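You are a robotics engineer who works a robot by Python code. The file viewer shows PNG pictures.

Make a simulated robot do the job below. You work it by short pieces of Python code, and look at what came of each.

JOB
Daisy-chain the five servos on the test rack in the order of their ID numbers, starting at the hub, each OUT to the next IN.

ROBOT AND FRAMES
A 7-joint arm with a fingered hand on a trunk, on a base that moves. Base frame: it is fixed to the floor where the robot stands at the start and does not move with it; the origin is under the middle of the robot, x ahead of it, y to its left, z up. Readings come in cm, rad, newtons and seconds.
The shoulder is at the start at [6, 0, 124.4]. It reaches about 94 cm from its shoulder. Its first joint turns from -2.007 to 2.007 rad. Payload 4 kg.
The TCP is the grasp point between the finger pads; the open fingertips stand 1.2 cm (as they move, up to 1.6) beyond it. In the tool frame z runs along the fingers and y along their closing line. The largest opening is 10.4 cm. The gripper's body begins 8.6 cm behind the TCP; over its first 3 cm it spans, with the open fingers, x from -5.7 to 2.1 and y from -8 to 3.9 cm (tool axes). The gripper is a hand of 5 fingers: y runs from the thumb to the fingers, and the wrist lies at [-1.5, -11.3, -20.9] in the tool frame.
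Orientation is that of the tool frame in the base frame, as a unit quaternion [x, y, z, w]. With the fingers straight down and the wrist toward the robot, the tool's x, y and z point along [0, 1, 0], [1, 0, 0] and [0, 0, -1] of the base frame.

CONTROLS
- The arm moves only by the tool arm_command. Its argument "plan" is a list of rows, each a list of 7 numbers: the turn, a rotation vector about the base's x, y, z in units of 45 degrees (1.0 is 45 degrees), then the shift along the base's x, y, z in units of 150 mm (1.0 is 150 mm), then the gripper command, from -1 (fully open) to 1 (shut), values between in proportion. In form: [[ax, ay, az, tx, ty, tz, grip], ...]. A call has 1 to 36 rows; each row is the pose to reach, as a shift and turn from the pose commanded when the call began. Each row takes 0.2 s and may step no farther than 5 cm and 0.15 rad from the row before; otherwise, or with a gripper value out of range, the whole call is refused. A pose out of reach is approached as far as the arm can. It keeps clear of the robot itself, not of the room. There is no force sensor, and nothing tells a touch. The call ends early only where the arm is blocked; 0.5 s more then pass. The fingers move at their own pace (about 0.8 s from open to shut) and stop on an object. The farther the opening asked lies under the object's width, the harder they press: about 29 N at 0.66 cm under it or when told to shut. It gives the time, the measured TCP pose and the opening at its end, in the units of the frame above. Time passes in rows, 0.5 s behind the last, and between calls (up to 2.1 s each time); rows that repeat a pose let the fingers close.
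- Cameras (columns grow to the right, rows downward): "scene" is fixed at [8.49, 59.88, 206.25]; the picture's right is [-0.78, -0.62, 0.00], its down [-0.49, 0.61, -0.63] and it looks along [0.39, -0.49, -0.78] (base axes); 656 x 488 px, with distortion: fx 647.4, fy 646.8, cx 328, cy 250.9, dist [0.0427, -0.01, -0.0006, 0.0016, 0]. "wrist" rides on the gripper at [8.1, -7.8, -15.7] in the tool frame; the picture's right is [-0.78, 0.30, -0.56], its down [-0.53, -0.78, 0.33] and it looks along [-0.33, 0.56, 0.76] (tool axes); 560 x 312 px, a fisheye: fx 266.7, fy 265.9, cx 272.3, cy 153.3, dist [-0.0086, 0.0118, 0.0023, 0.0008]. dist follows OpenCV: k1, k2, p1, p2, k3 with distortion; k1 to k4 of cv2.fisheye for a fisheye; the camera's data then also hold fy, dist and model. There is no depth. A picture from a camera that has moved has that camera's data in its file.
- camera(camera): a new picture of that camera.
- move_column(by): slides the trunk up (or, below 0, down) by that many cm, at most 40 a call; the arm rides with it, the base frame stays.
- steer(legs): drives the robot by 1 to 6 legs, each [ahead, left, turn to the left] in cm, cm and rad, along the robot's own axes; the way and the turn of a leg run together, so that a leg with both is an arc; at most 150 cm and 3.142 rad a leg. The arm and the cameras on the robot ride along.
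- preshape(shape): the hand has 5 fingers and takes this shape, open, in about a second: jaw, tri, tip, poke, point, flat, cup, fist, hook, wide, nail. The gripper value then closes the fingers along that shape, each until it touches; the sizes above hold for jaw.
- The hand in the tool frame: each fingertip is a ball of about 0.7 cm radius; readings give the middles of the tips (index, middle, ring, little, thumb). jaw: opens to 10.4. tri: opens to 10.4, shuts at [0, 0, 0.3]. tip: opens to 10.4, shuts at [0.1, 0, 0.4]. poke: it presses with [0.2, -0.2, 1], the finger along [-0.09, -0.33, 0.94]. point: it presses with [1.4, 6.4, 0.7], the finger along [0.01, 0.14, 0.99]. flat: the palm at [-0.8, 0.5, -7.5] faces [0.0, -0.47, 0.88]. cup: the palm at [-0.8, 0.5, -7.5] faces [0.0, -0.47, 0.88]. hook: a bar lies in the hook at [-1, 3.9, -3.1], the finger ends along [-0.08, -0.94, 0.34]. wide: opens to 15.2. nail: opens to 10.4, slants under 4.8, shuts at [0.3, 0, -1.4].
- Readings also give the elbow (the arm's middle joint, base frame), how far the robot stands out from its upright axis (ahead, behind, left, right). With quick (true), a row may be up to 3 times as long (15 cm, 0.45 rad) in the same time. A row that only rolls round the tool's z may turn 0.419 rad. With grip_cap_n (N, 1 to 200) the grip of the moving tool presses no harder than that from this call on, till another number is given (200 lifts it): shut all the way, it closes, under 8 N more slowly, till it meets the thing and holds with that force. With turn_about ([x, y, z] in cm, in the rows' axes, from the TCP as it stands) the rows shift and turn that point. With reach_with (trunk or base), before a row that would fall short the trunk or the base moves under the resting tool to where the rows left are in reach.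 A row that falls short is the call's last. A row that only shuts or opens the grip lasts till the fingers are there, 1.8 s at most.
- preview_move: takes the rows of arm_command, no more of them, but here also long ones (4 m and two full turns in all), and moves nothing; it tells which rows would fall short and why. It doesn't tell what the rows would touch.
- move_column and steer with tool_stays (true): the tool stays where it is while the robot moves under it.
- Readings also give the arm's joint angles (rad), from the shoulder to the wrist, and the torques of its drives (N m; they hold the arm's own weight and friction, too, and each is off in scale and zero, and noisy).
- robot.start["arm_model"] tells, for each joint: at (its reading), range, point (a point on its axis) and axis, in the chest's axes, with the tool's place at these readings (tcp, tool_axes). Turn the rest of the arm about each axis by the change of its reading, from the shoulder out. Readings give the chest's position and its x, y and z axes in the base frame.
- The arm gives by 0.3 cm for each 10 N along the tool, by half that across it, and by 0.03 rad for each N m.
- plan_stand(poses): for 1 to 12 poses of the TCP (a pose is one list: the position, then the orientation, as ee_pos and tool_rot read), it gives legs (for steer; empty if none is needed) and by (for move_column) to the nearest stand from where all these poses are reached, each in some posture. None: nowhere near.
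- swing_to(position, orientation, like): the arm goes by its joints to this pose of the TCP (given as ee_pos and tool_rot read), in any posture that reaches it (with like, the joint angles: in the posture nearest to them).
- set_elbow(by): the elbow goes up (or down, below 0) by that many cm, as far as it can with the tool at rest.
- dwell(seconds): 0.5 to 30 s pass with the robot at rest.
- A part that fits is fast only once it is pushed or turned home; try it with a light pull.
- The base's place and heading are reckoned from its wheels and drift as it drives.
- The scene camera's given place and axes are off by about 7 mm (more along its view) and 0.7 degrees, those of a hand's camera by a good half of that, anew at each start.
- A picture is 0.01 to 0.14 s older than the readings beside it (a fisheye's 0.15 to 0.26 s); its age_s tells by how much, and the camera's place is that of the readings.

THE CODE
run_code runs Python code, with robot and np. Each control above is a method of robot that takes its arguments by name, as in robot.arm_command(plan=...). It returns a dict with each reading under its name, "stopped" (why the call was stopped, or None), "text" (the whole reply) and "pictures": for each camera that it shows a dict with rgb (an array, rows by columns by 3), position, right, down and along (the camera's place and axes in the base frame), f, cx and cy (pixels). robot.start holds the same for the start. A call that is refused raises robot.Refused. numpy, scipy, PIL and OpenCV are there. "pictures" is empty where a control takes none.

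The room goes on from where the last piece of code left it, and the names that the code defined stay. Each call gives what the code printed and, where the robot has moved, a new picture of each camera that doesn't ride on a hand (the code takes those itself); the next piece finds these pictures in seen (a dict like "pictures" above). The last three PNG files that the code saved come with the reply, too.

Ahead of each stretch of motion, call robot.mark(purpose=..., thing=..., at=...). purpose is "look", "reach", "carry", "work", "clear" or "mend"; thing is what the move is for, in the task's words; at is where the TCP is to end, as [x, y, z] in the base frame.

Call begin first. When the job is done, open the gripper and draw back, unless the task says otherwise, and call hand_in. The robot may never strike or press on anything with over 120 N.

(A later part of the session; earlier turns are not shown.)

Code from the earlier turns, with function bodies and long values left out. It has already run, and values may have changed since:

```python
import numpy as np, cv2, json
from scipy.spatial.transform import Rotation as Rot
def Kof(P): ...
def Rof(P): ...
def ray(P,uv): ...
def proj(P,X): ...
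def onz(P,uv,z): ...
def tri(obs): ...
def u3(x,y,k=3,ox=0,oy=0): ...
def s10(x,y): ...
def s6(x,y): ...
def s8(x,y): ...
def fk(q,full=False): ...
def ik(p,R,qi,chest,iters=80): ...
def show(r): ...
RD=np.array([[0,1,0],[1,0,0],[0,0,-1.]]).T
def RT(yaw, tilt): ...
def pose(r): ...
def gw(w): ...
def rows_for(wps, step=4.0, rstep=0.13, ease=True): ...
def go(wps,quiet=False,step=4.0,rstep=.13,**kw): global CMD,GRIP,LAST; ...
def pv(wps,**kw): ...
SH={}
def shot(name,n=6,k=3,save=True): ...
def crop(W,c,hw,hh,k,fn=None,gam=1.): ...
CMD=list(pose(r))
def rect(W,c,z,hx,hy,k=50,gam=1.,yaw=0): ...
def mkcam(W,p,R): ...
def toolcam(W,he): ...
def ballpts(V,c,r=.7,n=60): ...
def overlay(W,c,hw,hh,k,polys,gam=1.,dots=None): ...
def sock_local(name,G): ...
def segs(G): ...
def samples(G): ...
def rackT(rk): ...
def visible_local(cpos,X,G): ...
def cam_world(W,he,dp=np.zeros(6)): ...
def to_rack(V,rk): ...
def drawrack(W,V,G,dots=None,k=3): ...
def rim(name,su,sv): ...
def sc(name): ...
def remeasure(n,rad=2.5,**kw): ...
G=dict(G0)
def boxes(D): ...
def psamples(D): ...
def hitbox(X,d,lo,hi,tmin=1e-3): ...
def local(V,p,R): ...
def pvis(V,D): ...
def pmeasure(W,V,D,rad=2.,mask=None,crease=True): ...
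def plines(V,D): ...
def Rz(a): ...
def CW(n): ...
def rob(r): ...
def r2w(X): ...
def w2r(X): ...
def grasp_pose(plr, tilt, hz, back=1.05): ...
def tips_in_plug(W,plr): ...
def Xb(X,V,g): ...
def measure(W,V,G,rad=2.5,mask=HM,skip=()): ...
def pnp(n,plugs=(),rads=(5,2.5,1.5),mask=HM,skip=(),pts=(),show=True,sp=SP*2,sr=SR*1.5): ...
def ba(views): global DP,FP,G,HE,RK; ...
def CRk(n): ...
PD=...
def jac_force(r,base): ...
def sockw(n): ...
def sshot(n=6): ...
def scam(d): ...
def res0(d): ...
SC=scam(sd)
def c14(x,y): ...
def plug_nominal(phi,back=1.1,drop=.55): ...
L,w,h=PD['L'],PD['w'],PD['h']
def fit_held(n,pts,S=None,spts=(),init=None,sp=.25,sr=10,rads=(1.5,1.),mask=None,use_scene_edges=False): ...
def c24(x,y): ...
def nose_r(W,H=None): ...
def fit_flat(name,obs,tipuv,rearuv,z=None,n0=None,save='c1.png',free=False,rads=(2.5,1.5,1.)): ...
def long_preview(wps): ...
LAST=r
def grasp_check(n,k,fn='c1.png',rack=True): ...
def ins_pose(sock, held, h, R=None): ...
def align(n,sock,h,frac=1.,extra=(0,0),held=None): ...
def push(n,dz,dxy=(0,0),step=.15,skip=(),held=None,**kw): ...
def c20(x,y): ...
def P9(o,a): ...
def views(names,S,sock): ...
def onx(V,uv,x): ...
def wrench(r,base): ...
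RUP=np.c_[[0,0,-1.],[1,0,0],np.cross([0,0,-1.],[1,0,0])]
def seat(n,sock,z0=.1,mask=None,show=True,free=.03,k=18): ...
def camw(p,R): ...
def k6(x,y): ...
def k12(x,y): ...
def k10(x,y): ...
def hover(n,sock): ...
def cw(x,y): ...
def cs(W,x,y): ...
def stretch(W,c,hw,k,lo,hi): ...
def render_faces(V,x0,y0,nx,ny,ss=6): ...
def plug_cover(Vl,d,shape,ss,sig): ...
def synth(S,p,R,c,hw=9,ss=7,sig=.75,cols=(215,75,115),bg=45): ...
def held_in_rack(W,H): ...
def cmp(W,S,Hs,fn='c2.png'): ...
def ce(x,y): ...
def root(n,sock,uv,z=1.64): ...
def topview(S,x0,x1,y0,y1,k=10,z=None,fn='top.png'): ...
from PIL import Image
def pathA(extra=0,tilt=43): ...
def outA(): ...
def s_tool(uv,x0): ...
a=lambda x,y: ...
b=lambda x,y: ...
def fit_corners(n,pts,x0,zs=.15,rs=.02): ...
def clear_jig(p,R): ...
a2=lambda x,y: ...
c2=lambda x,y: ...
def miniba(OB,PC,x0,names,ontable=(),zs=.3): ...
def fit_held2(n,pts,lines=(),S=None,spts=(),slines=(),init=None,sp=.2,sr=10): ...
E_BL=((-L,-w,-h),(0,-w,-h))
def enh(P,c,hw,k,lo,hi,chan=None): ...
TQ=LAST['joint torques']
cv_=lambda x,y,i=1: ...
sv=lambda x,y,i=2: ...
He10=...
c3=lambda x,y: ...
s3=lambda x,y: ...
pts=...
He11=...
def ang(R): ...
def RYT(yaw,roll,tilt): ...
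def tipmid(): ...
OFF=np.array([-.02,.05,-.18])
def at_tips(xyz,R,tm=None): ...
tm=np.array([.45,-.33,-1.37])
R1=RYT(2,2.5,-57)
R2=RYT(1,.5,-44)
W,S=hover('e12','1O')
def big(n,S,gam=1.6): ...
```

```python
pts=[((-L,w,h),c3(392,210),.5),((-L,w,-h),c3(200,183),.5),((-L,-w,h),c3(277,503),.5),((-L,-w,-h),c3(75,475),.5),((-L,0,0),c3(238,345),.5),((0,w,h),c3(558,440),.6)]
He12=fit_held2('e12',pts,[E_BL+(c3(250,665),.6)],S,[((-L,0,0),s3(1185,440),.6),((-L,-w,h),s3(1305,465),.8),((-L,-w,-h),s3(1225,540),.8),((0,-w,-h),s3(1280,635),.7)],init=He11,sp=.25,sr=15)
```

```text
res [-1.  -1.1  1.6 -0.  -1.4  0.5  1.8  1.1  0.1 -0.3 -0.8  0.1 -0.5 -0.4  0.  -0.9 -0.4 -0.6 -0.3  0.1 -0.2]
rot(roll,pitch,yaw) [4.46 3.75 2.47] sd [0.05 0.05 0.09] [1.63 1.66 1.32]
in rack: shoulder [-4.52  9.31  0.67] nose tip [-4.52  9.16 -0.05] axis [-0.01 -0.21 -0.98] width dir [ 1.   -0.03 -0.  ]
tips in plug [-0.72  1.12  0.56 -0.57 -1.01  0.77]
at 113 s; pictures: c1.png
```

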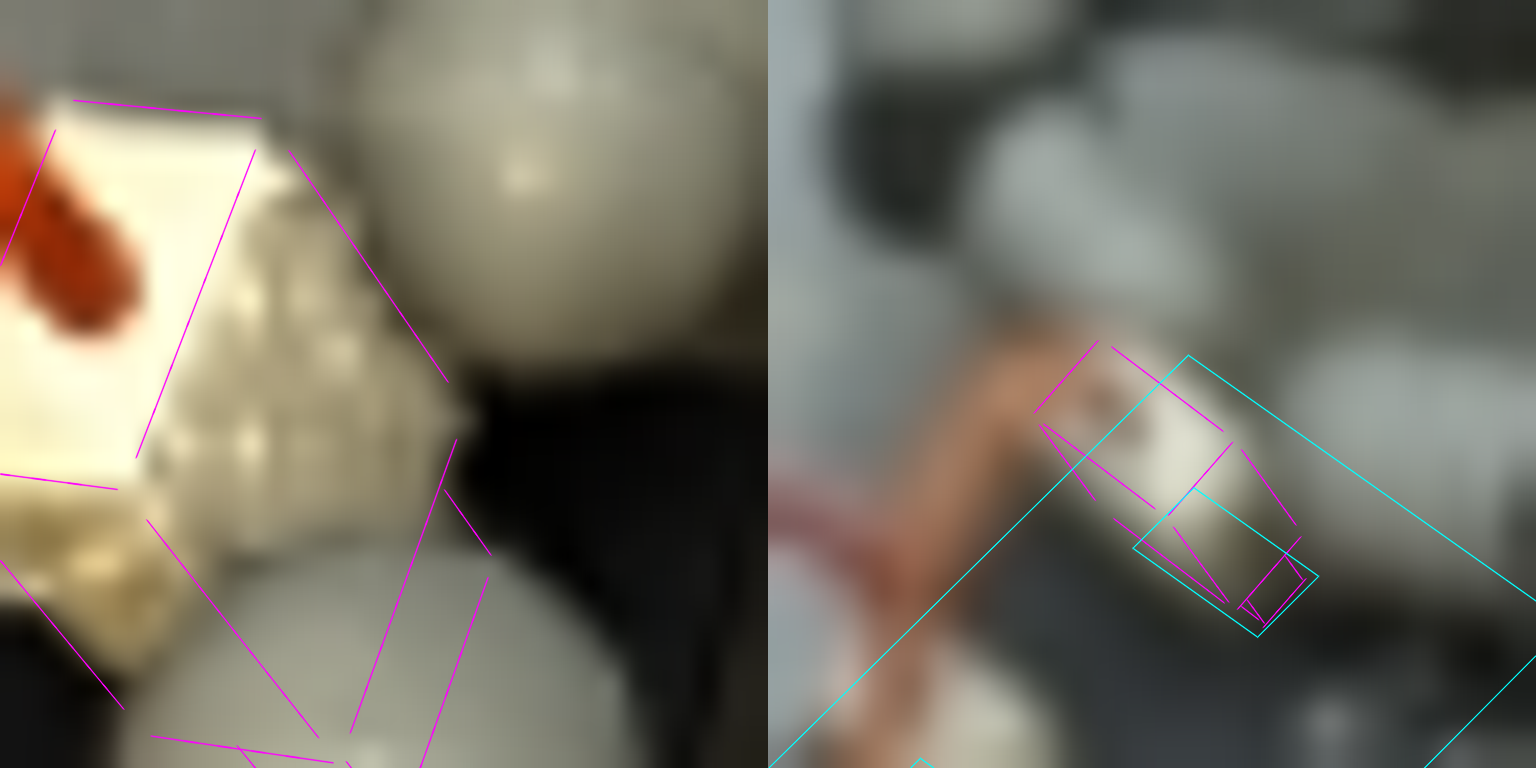

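```python
robot.mark(purpose='work',thing='orange lead plug into ID1 OUT',at=[69.9,17.9,88.3])
R3=RYT(1.5,.5,-45.5);p=CMD[0]+CMD[1]@tm-R3@tm+[0,-.24,-.28]
r=go([(p,R3,1.,.1)],grip_cap_n=9);print('F',jac_force(LAST,TQ))
W,S=hover('e13','1O');big('e13',S)
print(ang(W['vR']),w2r(W['vp']+W['vR']@tm))
```

```text
t 114.9 n 4 pos [69.88 18.   88.89] err [-0.1   0.16  0.11] roterr [-0.6   0.07  0.06] w 0.33 q [ 0.32  1.02  0.41  1.97 -0.82 -0.57  0.91] tips [0.52, 0.7, -1.28] [0.28, -1.43, -1.35] chest [17.12, 0.11, 116.59]
F [-2.57  2.22  9.8 ]
e13 edges 111 med 0.11 dp [ 0.1   0.09 -0.03] [ 0.19 -0.04  0.04] TCP [69.98 18.09 88.86] minus cmd [0.   0.26 0.07] [-0.4   0.03  0.1 ]
wrist origin 251,181 k24; scene origin [210 312] k32 at x offset 768
yaw 1.6 roll 0.5 tilt -45.1 [-4.45  8.59  1.45]
at 115 s; pictures: scene, w_e13.png, c1.png, c0.png
```

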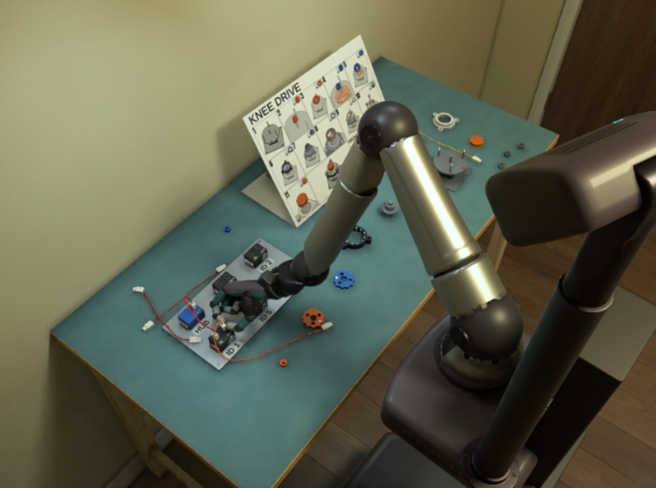

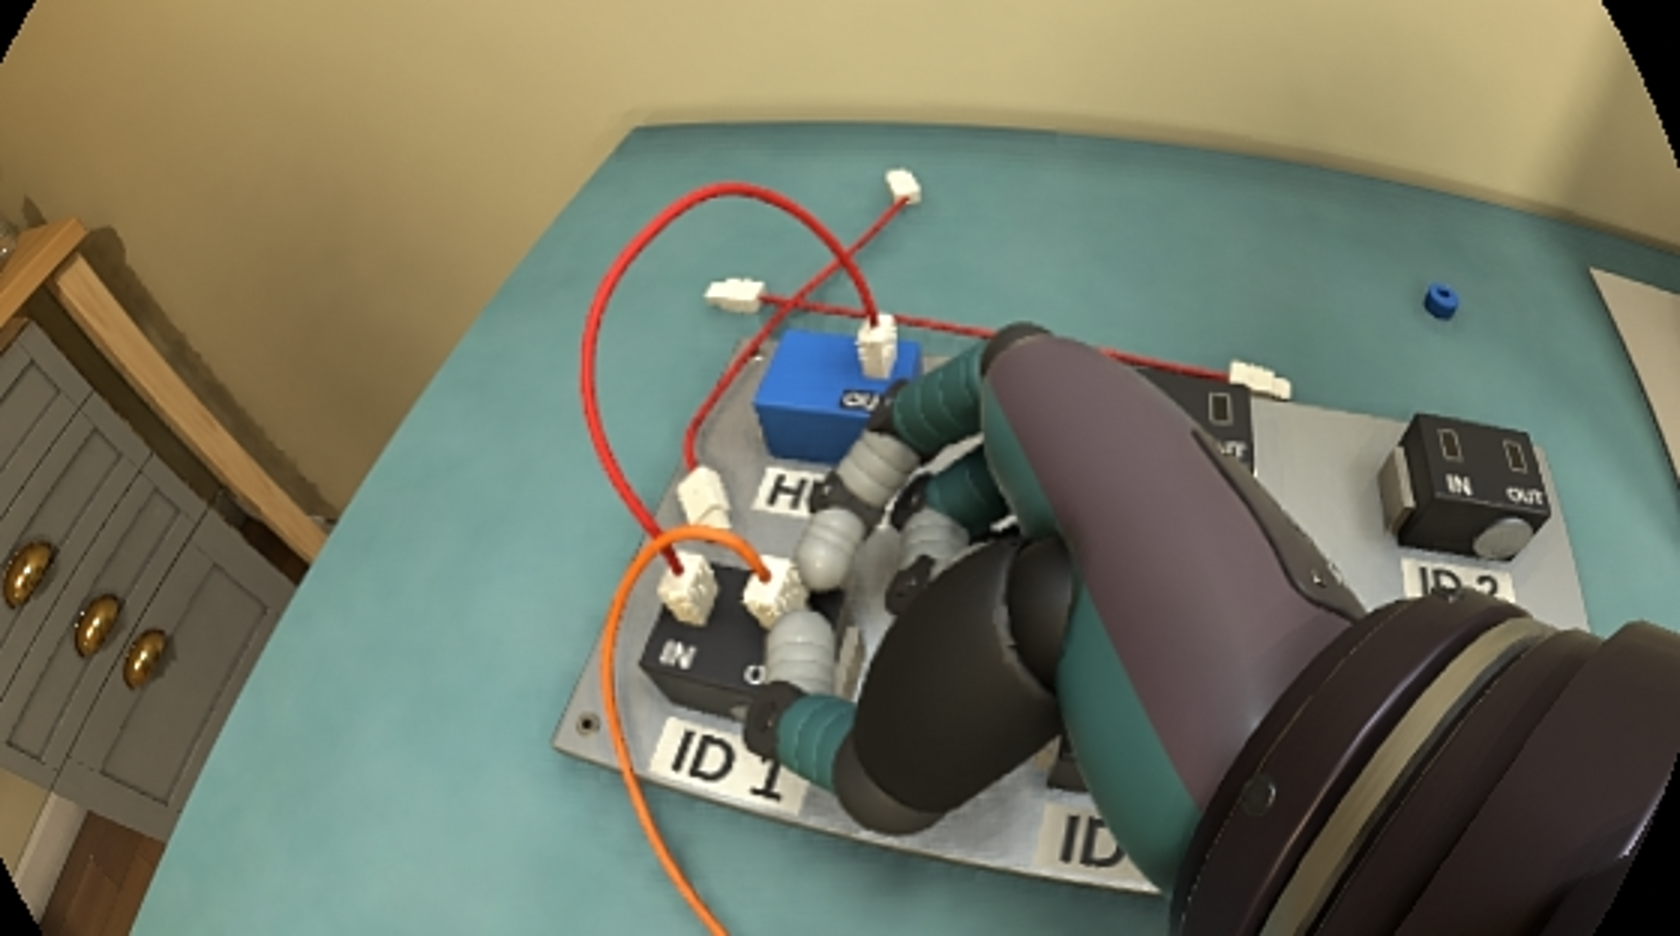

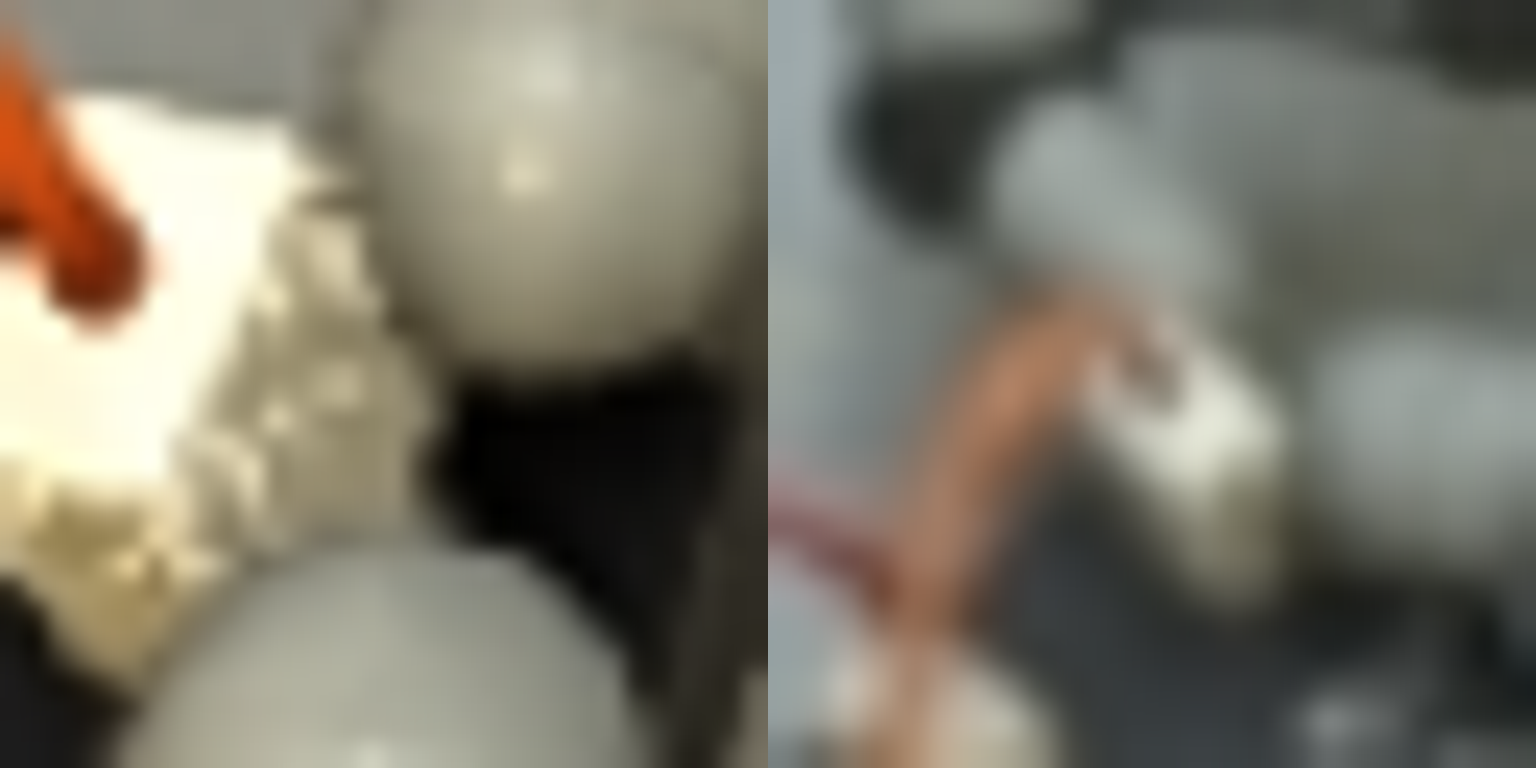

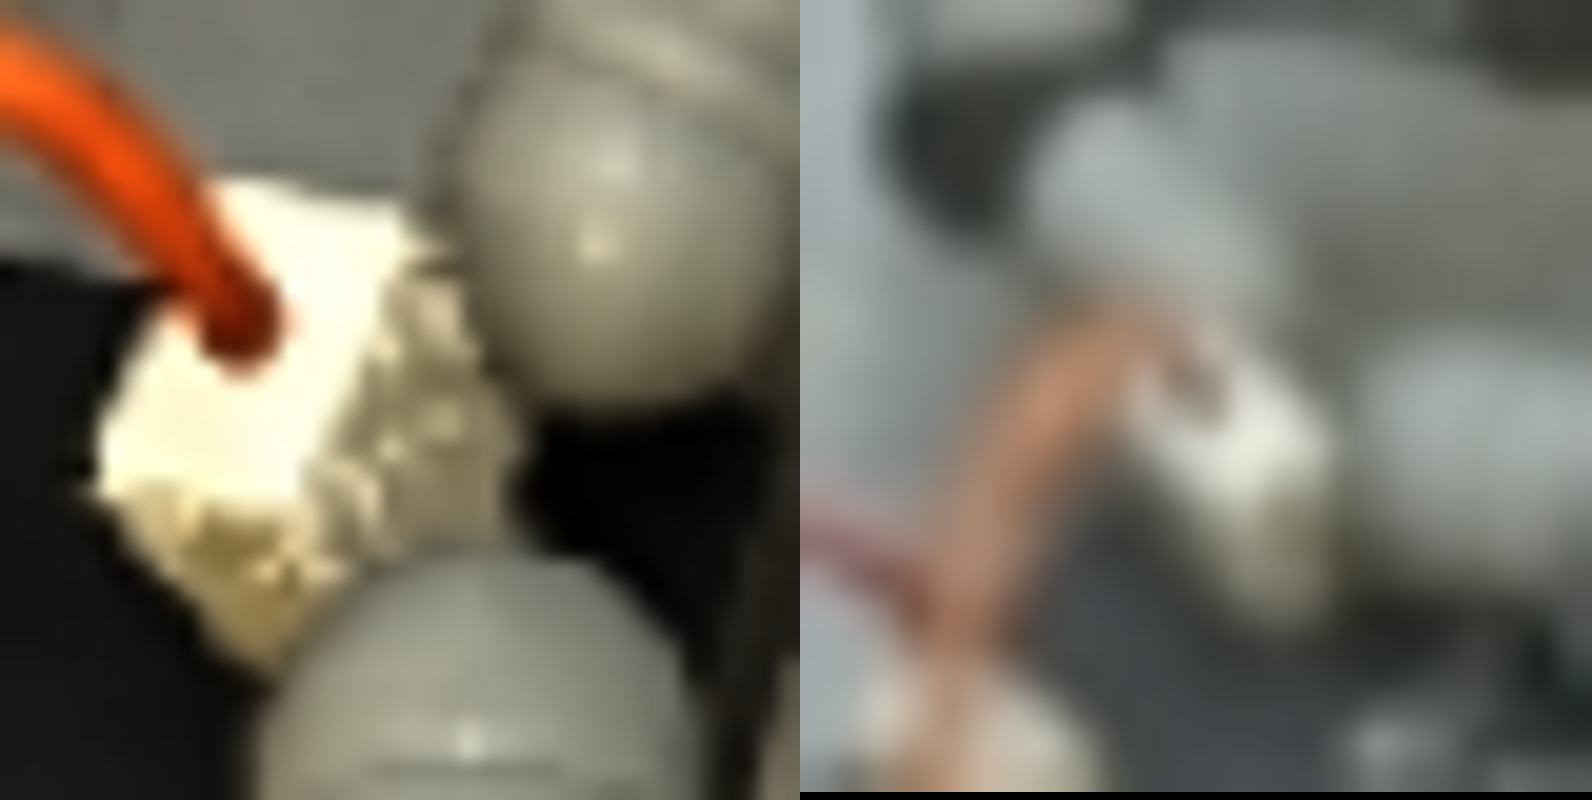

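```python
pts=[((-L,w,h),c3(415,207),.5),((-L,w,-h),c3(225,178),.5),((-L,-w,h),c3(297,505),.5),((-L,-w,-h),c3(92,478),.5),((-L,0,0),c3(250,335),.5),((0,w,h),c3(535,435),.6)]
He13=fit_held2('e13',pts,[E_BL+(c3(235,660),.6)],S,[((-L,0,0),s3(1222,405),.6),((-L,-w,h),s3(1340,435),.8),((-L,-w,-h),s3(1262,505),.8),((0,-w,-h),s3(1290,635),.7)],init=He12,sp=.25,sr=15)
print(np.array(LAST['joint torques'])-np.array(TQ))
def wrench(r,base):
    q=np.array(r['joint angles']);p,R,pts_,axs=fk(q,True);J=np.hstack([np.cross(axs,p-pts_)/100,axs]);return -np.linalg.lstsq(J,np.array(r['joint torques'])-np.array(base),rcond=None)[0]
print(wrench(LAST,TQ))
print(G)
```

```text
res [-1.  -0.6  0.6 -0.4 -1.3  0.7  1.5  0.1  0.7  0.4 -0.3  0.2 -0.4 -0.5  0.2 -0.8 -0.5 -0.6 -0.3  0.3 -0.8]
rot(roll,pitch,yaw) [0.2  5.61 0.14] sd [0.05 0.05 0.09] [1.56 1.58 1.31]
in rack: shoulder [-4.53  9.19  0.67] nose tip [-4.53  9.11 -0.06] axis [ 0.   -0.1  -0.99] width dir [ 1.   -0.02  0.  ]
tips in plug [-0.7   1.13  0.54 -0.58 -1.    0.78]
[ 1.2   2.52 -3.77 -0.15  0.6   2.58 -0.27]
[-4.01  0.87  7.69  1.15 -1.06  0.05]
{'cp': np.float64(10.49815472101827), 'rp': np.float64(9.003228671517567), 'sp': np.float64(1.2993983929915098), 'ra': np.float64(0.5600140987128375), 'rb': np.float64(0.2924023562332111), 'ub': np.float64(1.296392612821924), 'uf': np.float64(-2.1095692900435092), 'hv': np.float64(2.3209079337546235), 'pz': np.float64(-2.893470536607416), 'pb': np.float64(8.003361108107276), 'pf': np.float64(-8.821244358973939), 'pl': np.float64(15.856347462457311), 'pr': np.float64(-15.891655917379046), 'br': np.float64(0.2021586307155269)}
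at 115 s; pictures: c1.png
```

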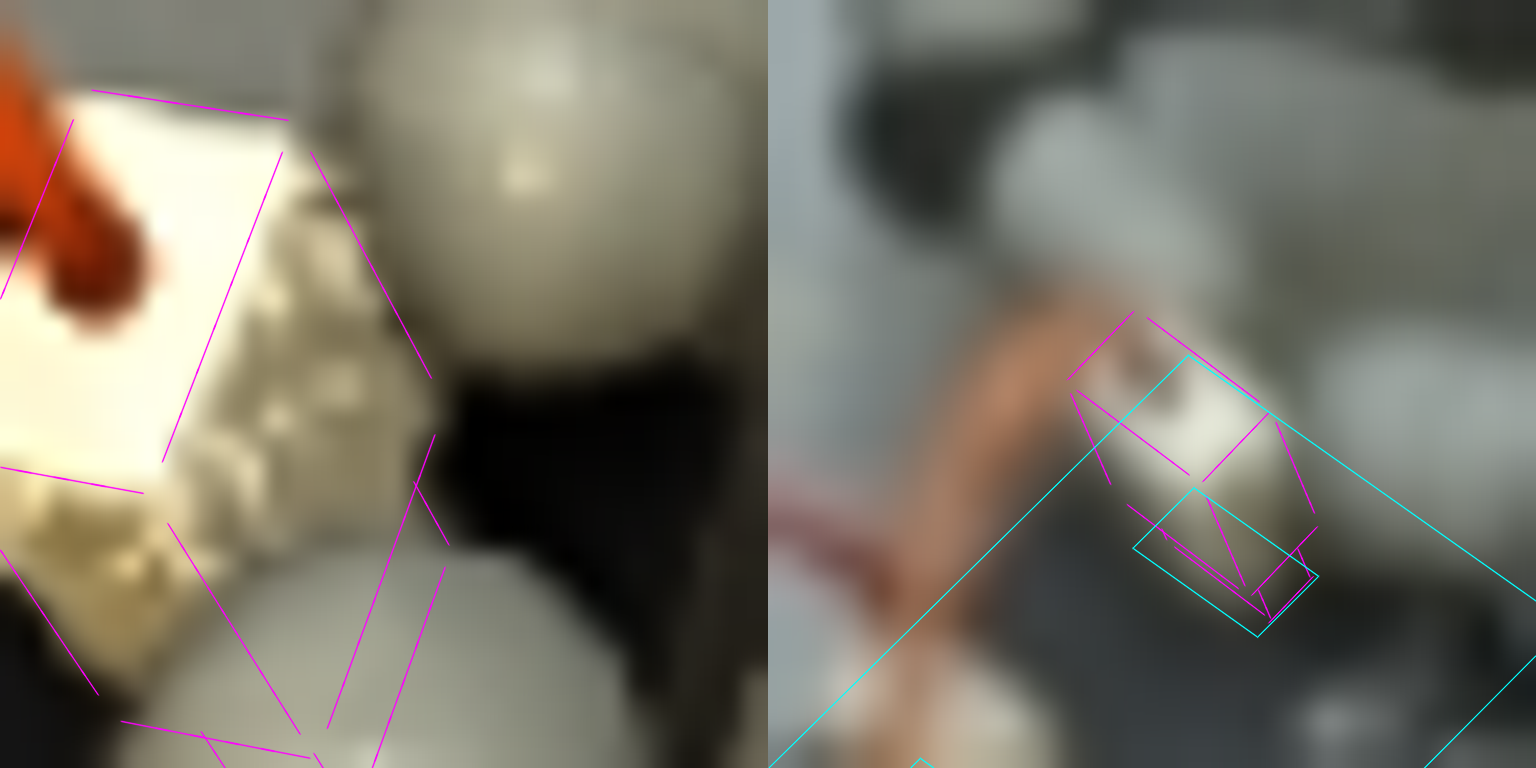

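```python
V=CRk('e13');Vl=local(V,sock_local('1I',G),RUP);Vo=local(V,sock_local('1O',G)+[0,0,.67],RUP)
Image.fromarray(overlay(W,(245,198),32,20,24,plines(Vl,PD)+[(p,(0,255,0)) for p in [x if not isinstance(x,tuple) else x[0] for x in plines(Vo,PD)]]+[(proj(V,[a_,b_]),(0,255,255)) for a_,b_,t,_,_ in segs(G) if t!='plate'],gam=1.)).save('c1.png')
Vs=local(SC,sock_local('1I',G),RUP);Vso=local(SC,sock_local('1O',G)+[0,0,.67],RUP)
Image.fromarray(overlay(S,(219,330),14,14,32,plines(Vs,PD)+plines(Vso,PD),gam=.7)).save('c0.png')
```

```text
at 115 s; pictures: c1.png, c0.png
```

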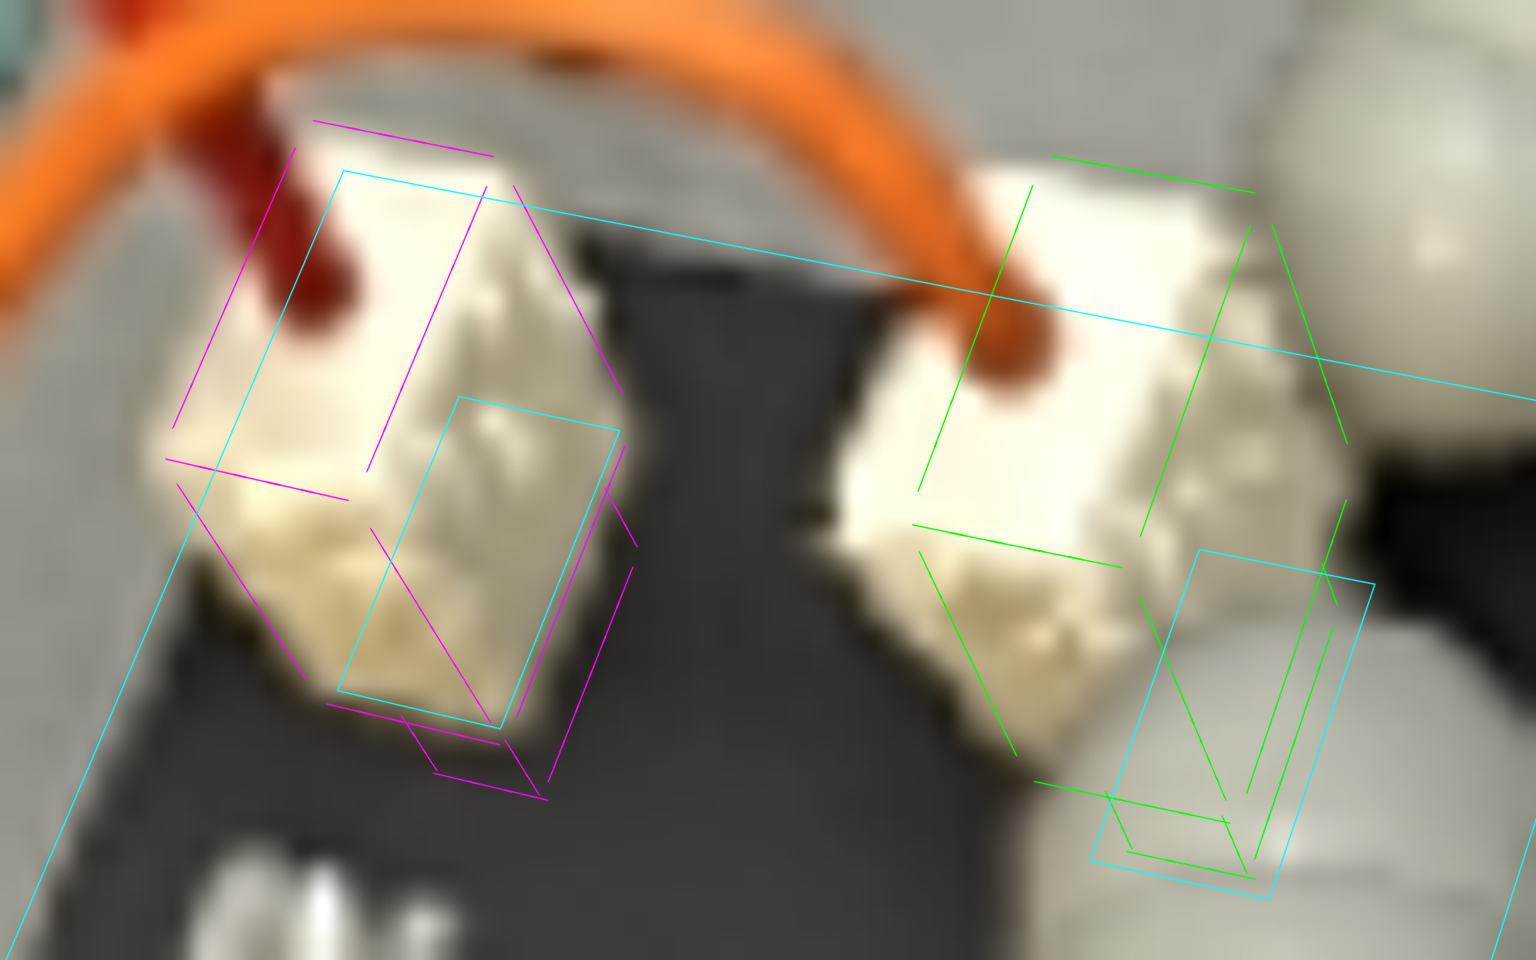

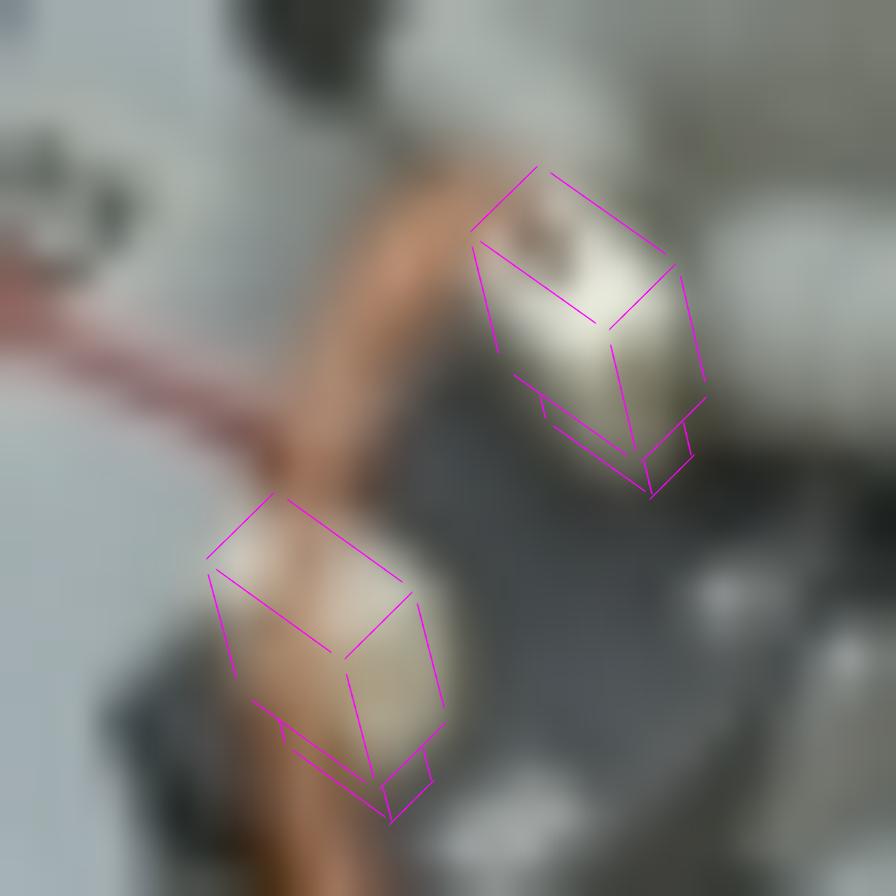

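```python
sh=He13[0];R4=RYT(2.5,.5,-49.5);p=CMD[0]+CMD[1]@sh-R4@sh
r=go([(CMD[0]+[0,.08,.36],None,1.,.4),(p+[0.02,.16,.36],R4,1.),(p+[0.02,.16,-.1],R4,1.,.16)],rstep=.04,grip_cap_n=11);print('F',jac_force(LAST,TQ))
W,S=hover('e14','1O');big('e14',S)
print(ang(W['vR']),w2r(W['vp']+W['vR']@tm))
def ref(n,sock,z,S=None):
    W=SH[n];V=CRk(n);Vo=local(V,sock_local(sock,G)+[0,0,z],RUP);Vs=local(SC,sock_local(sock,G)+[0,0,z],RUP);S=W['S'] if S is None else S
    Image.fromarray(np.hstack([overlay(W,(263,196),20,20,20,plines(Vo,PD),gam=1.3),overlay(S,proj(Vs,[-.8,0,0])[0],10,10,40,plines(Vs,PD),gam=.7)])).save('c1.png')
ref('e14','1O',.5)
```

```text
t 116.4 n 6 pos [69.95 18.05 88.98] err [-0.04  0.01  0.29] roterr [-1.29 -0.24 -0.22] w 0.33 q [ 0.37  1.06  0.45  1.95 -0.91 -0.59  0.96] tips [0.52, 0.7, -1.28] [0.28, -1.43, -1.35] chest [17.08, 0.06, 116.59]
F [-5.61 -2.77 18.2 ]
e14 edges 118 med 0.1 dp [ 0.05  0.07 -0.  ] [ 0.23  0.06 -0.05] TCP [70.   18.12 88.98] minus cmd [0.01 0.08 0.29] [-1.06 -0.17 -0.26]
wrist origin 251,181 k24; scene origin [210 312] k32 at x offset 768
yaw 2.2 roll 0.4 tilt -48.4 [-4.42  8.54  1.53]
at 116 s; pictures: scene, w_e14.png, c0.png, c1.png
```

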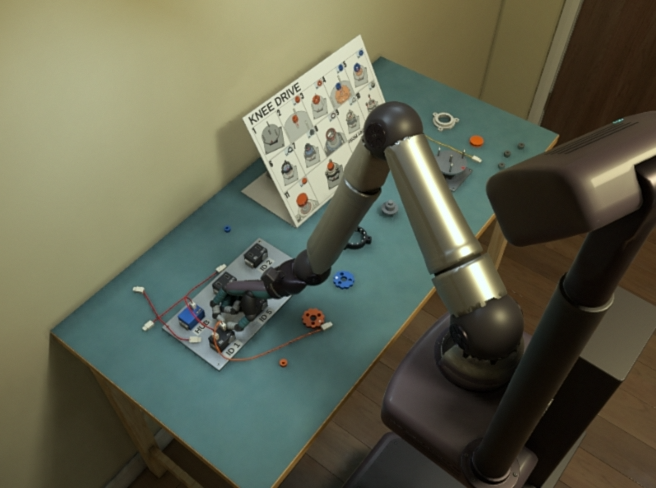

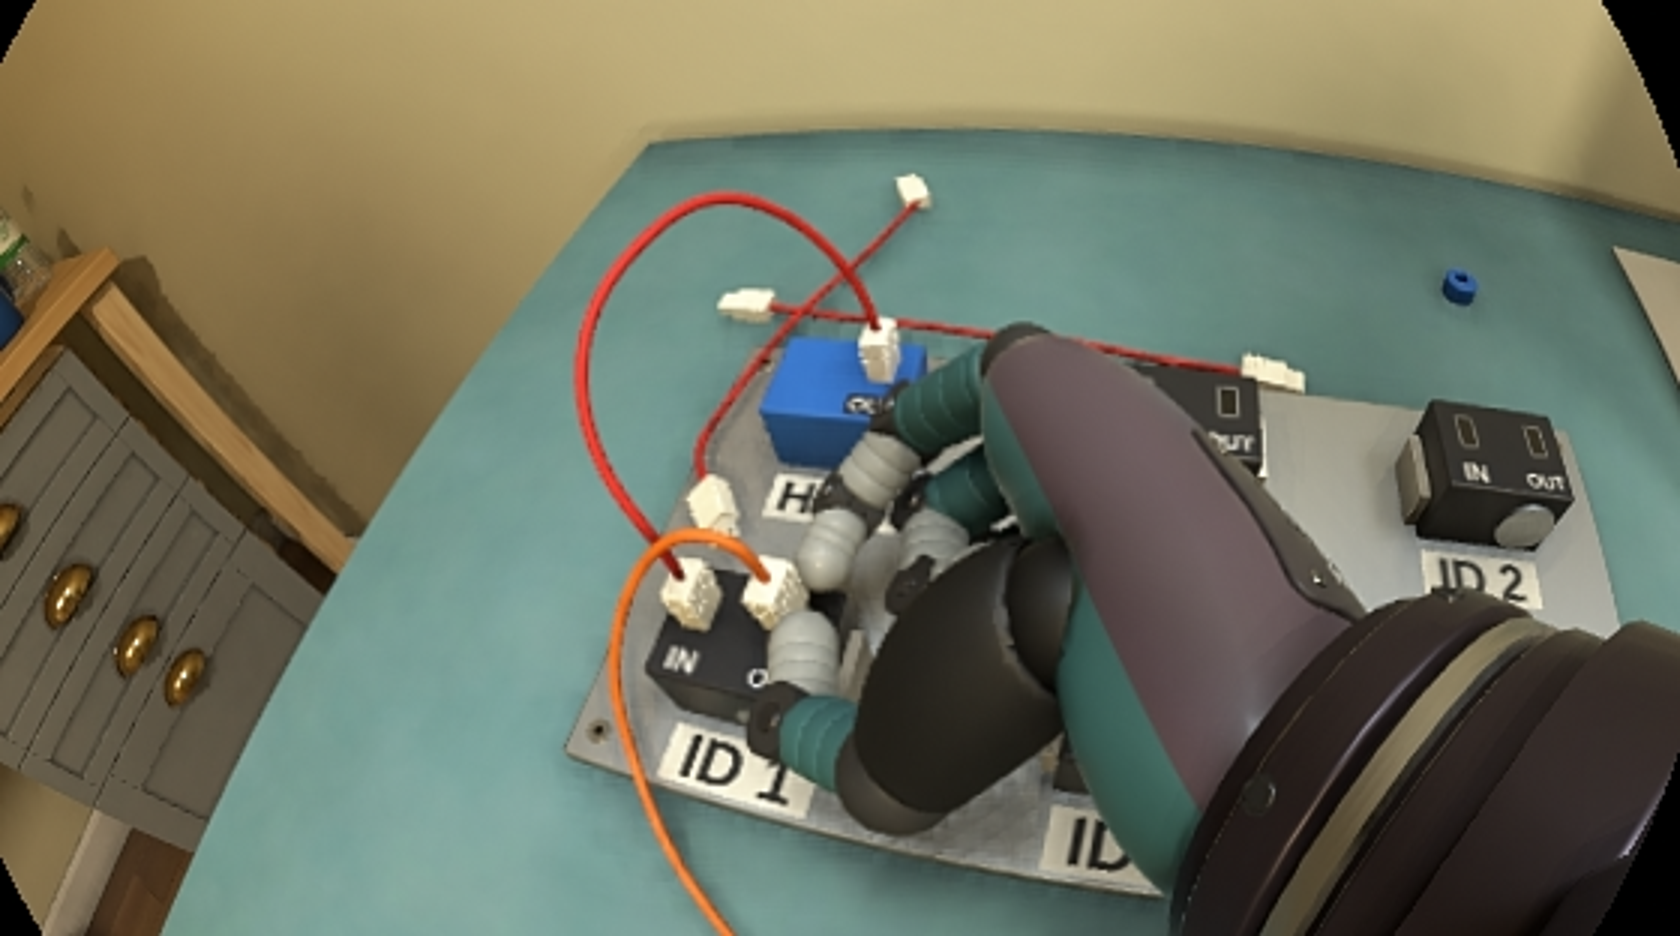

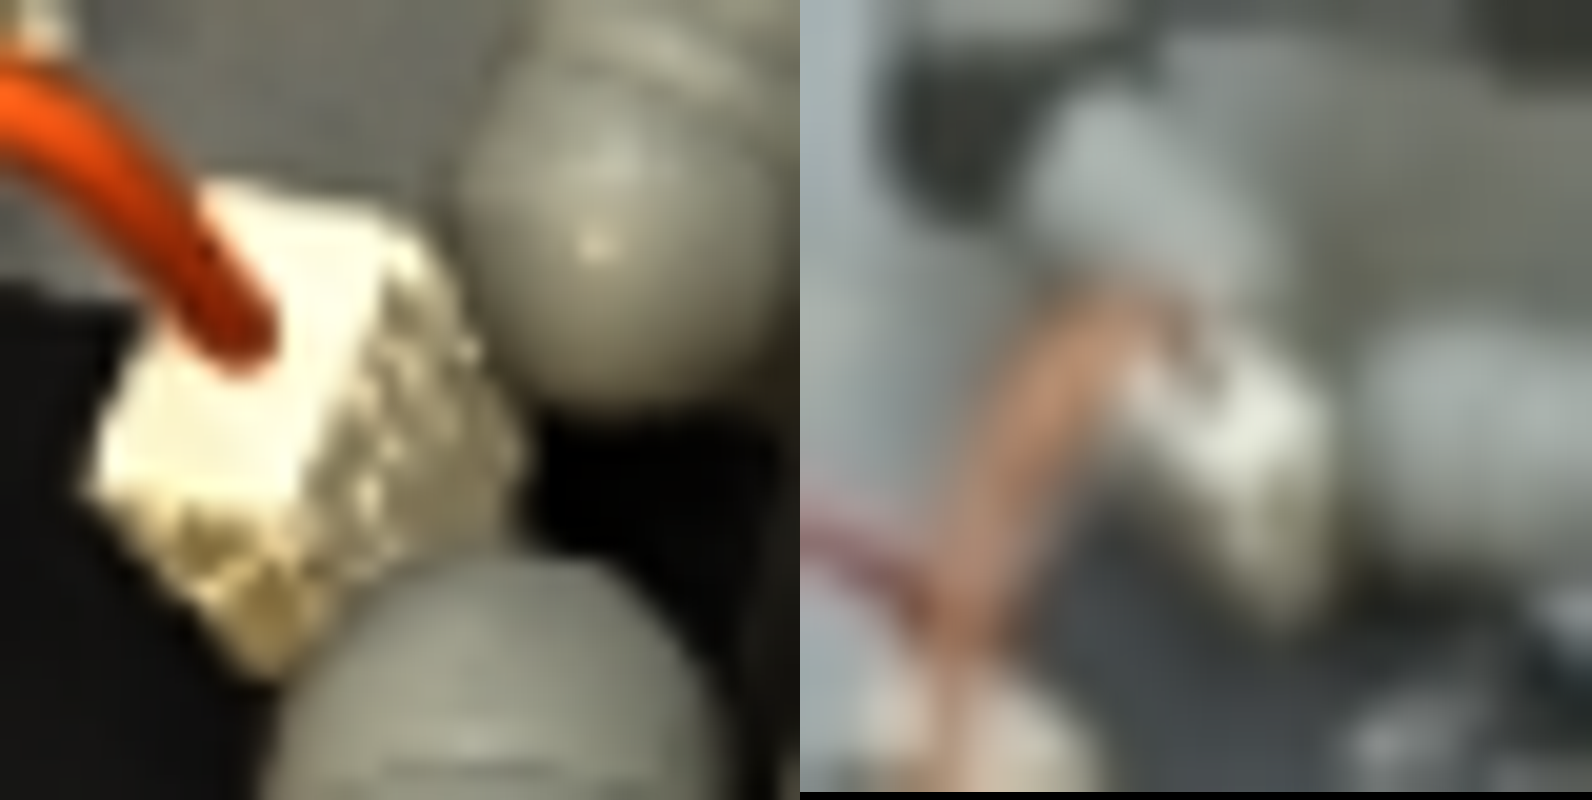

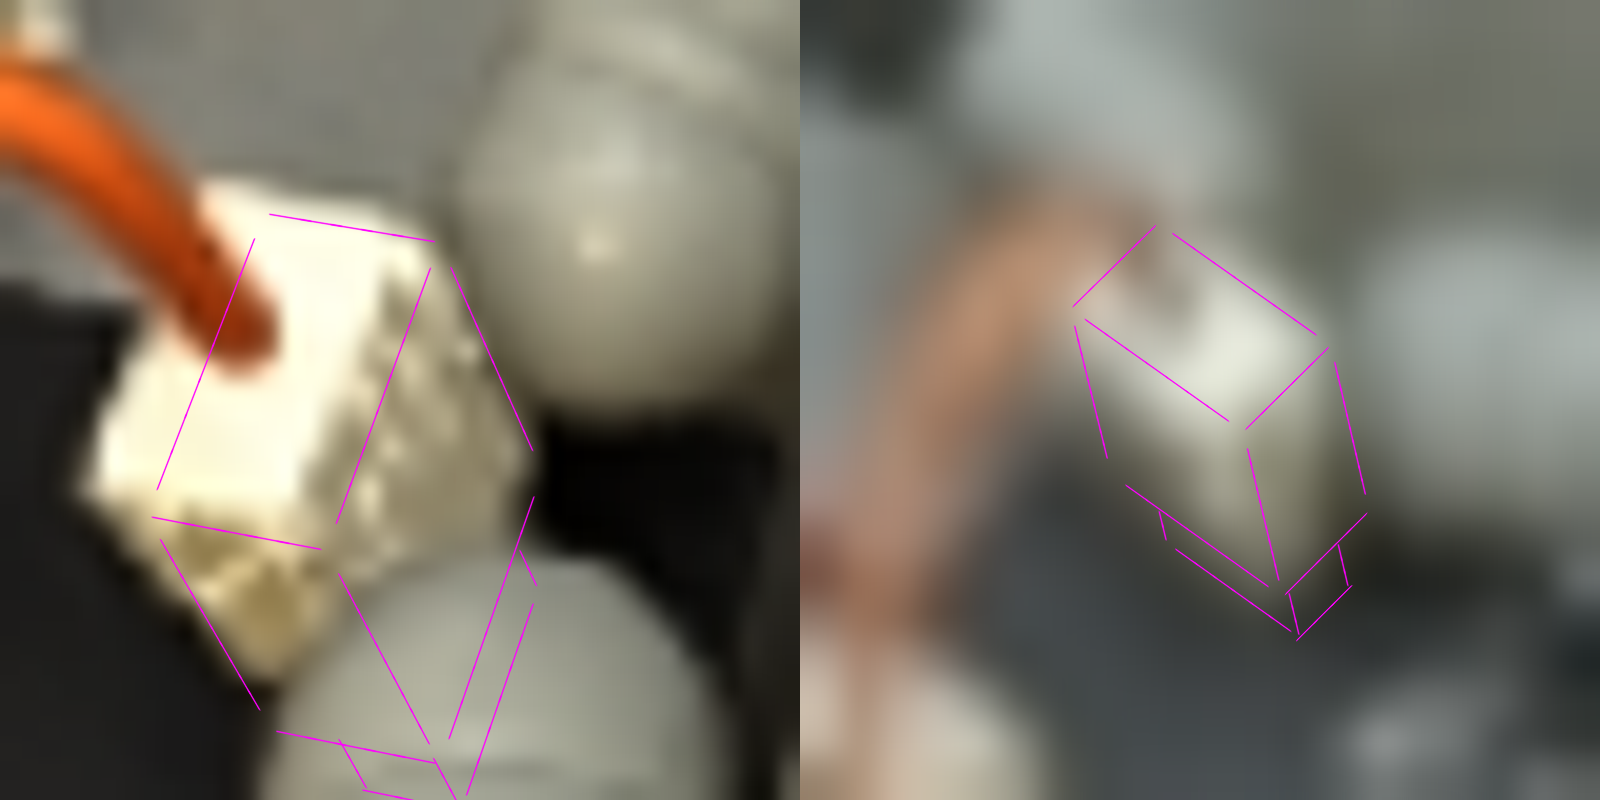

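```python
for n in ['c7','c8','c9','c10','c11','c12','d7','d8','d9','d10','d12','d13','d14','e8','e9','e10','e11','e12','e13','e14']:
    W=SH[n]
    if 'vR' not in W: continue
    print(n,ang(W['vR']),'| dpos',W['vp']-W['cmd'][0],'drot',np.degrees(Rot.from_matrix(W['vR']@W['cmd'][1].T).as_rotvec()),'tips',w2r(W['vp']+W['vR']@W['tips'][[0,4]].mean(0)))
W=SH['e14'];print(w2r(W['vp']+W['tips']@W['vR'].T));print(wrench(LAST,TQ))
crop(S,(240,312),32,26,18,'c0.png',gam=.45)
crop(W,(300,195),50,40,12,'c1.png',gam=.5)
```

```text
c7 yaw 3.1 roll 0.4 tilt -48.2 | dpos [-0.06  0.   -0.19] drot [ 0.1   0.32 -0.34] tips [-4.67 11.4   2.07]
c8 yaw 3.1 roll 0.4 tilt -48.2 | dpos [-0.01 -0.01 -0.05] drot [ 0.1   0.32 -0.35] tips [-4.62 11.36  1.8 ]
c9 yaw 3.1 roll 0.2 tilt -48.2 | dpos [ 0.03 -0.02 -0.03] drot [ 0.17  0.2  -0.33] tips [-4.57 11.35  1.68]
c10 yaw 3.1 roll 0.3 tilt -48.2 | dpos [ 0.05 -0.07  0.16] drot [ 0.16  0.28 -0.37] tips [-4.58 11.31  1.57]
c11 yaw 3.1 roll 0.2 tilt -48.2 | dpos [ 0.07 -0.08  0.15] drot [ 0.19  0.17 -0.36] tips [-4.56 11.29  1.23]
c12 yaw 3.1 roll -0.0 tilt -48.3 | dpos [ 0.09 -0.07  0.33] drot [ 0.23 -0.04 -0.3 ] tips [-4.55 11.31  0.98]
d7 yaw 3.5 roll -2.3 tilt -48.1 | dpos [-0.06  0.04 -0.02] drot [ 0.1   0.4  -0.24] tips [4.42 8.79 2.02]
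d8 yaw 3.5 roll -2.3 tilt -48.2 | dpos [-0.03 -0.03  0.11] drot [ 0.2   0.33 -0.3 ] tips [4.35 8.74 1.93]
d9 yaw 3.5 roll -2.5 tilt -47.9 | dpos [-0.01  0.01  0.33] drot [-0.07  0.16 -0.26] tips [4.37 8.79 1.37]
d10 yaw 3.4 roll -2.7 tilt -47.9 | dpos [ 0.   -0.    0.63] drot [-0.02 -0.08 -0.33] tips [4.38 8.78 1.22]
d12 yaw 2.1 roll -0.1 tilt -45.2 | dpos [ 0.09 -0.14  0.08] drot [ 0.16 -0.05 -0.13] tips [-4.52 11.49  2.46]
d13 yaw 2.1 roll -0.1 tilt -45.2 | dpos [ 0.07  0.09 -0.16] drot [ 0.2  -0.12 -0.13] tips [-4.6  11.85  1.29]
d14 yaw 2.2 roll -0.5 tilt -44.9 | dpos [0.13 0.13 0.46] drot [-0.07 -0.48  0.04] tips [-4.53 11.8   1.23]
e8 yaw 7.0 roll 1.2 tilt -52.3 | dpos [-0.03  0.04 -0.18] drot [ 0.02  0.28 -0.01] tips [-4.63  8.65  2.28]
e9 yaw 7.4 roll 1.4 tilt -56.0 | dpos [-0.02  0.05 -0.03] drot [ 0.18  0.15 -0.02] tips [-4.42  8.79  1.63]
e10 yaw 7.3 roll 1.3 tilt -55.9 | dpos [-0.12  0.02  0.15] drot [ 0.15  0.11 -0.04] tips [-4.53  8.89  1.57]
e11 yaw 3.0 roll 3.0 tilt -58.8 | dpos [ 0.04 -0.03  0.45] drot [-0.23 -0.37  1.26] tips [-4.33  8.79  1.55]
e12 yaw 1.1 roll 0.7 tilt -44.5 | dpos [-0.01  0.24 -0.14] drot [0.5  0.21 0.07] tips [-4.48  8.8   1.44]
e13 yaw 1.6 roll 0.5 tilt -45.1 | dpos [0.   0.26 0.07] drot [-0.4   0.03  0.1 ] tips [-4.48  8.6   1.38]
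e14 yaw 2.2 roll 0.4 tilt -48.4 | dpos [0.01 0.08 0.29] drot [-1.06 -0.17 -0.26] tips [-4.46  8.55  1.45]
[[-3.39  8.65  1.51]
 [-4.28  4.34  3.58]
 [-4.49  2.64  2.76]
 [-4.67  1.51  2.27]
 [-5.52  8.44  1.39]]
[-8.83 -0.4  16.44 -0.75 -1.66 -1.47]
c0.png origin 208 286 k 18
c1.png origin 250 155 k 12
at 116 s; pictures: c0.png, c1.png
```

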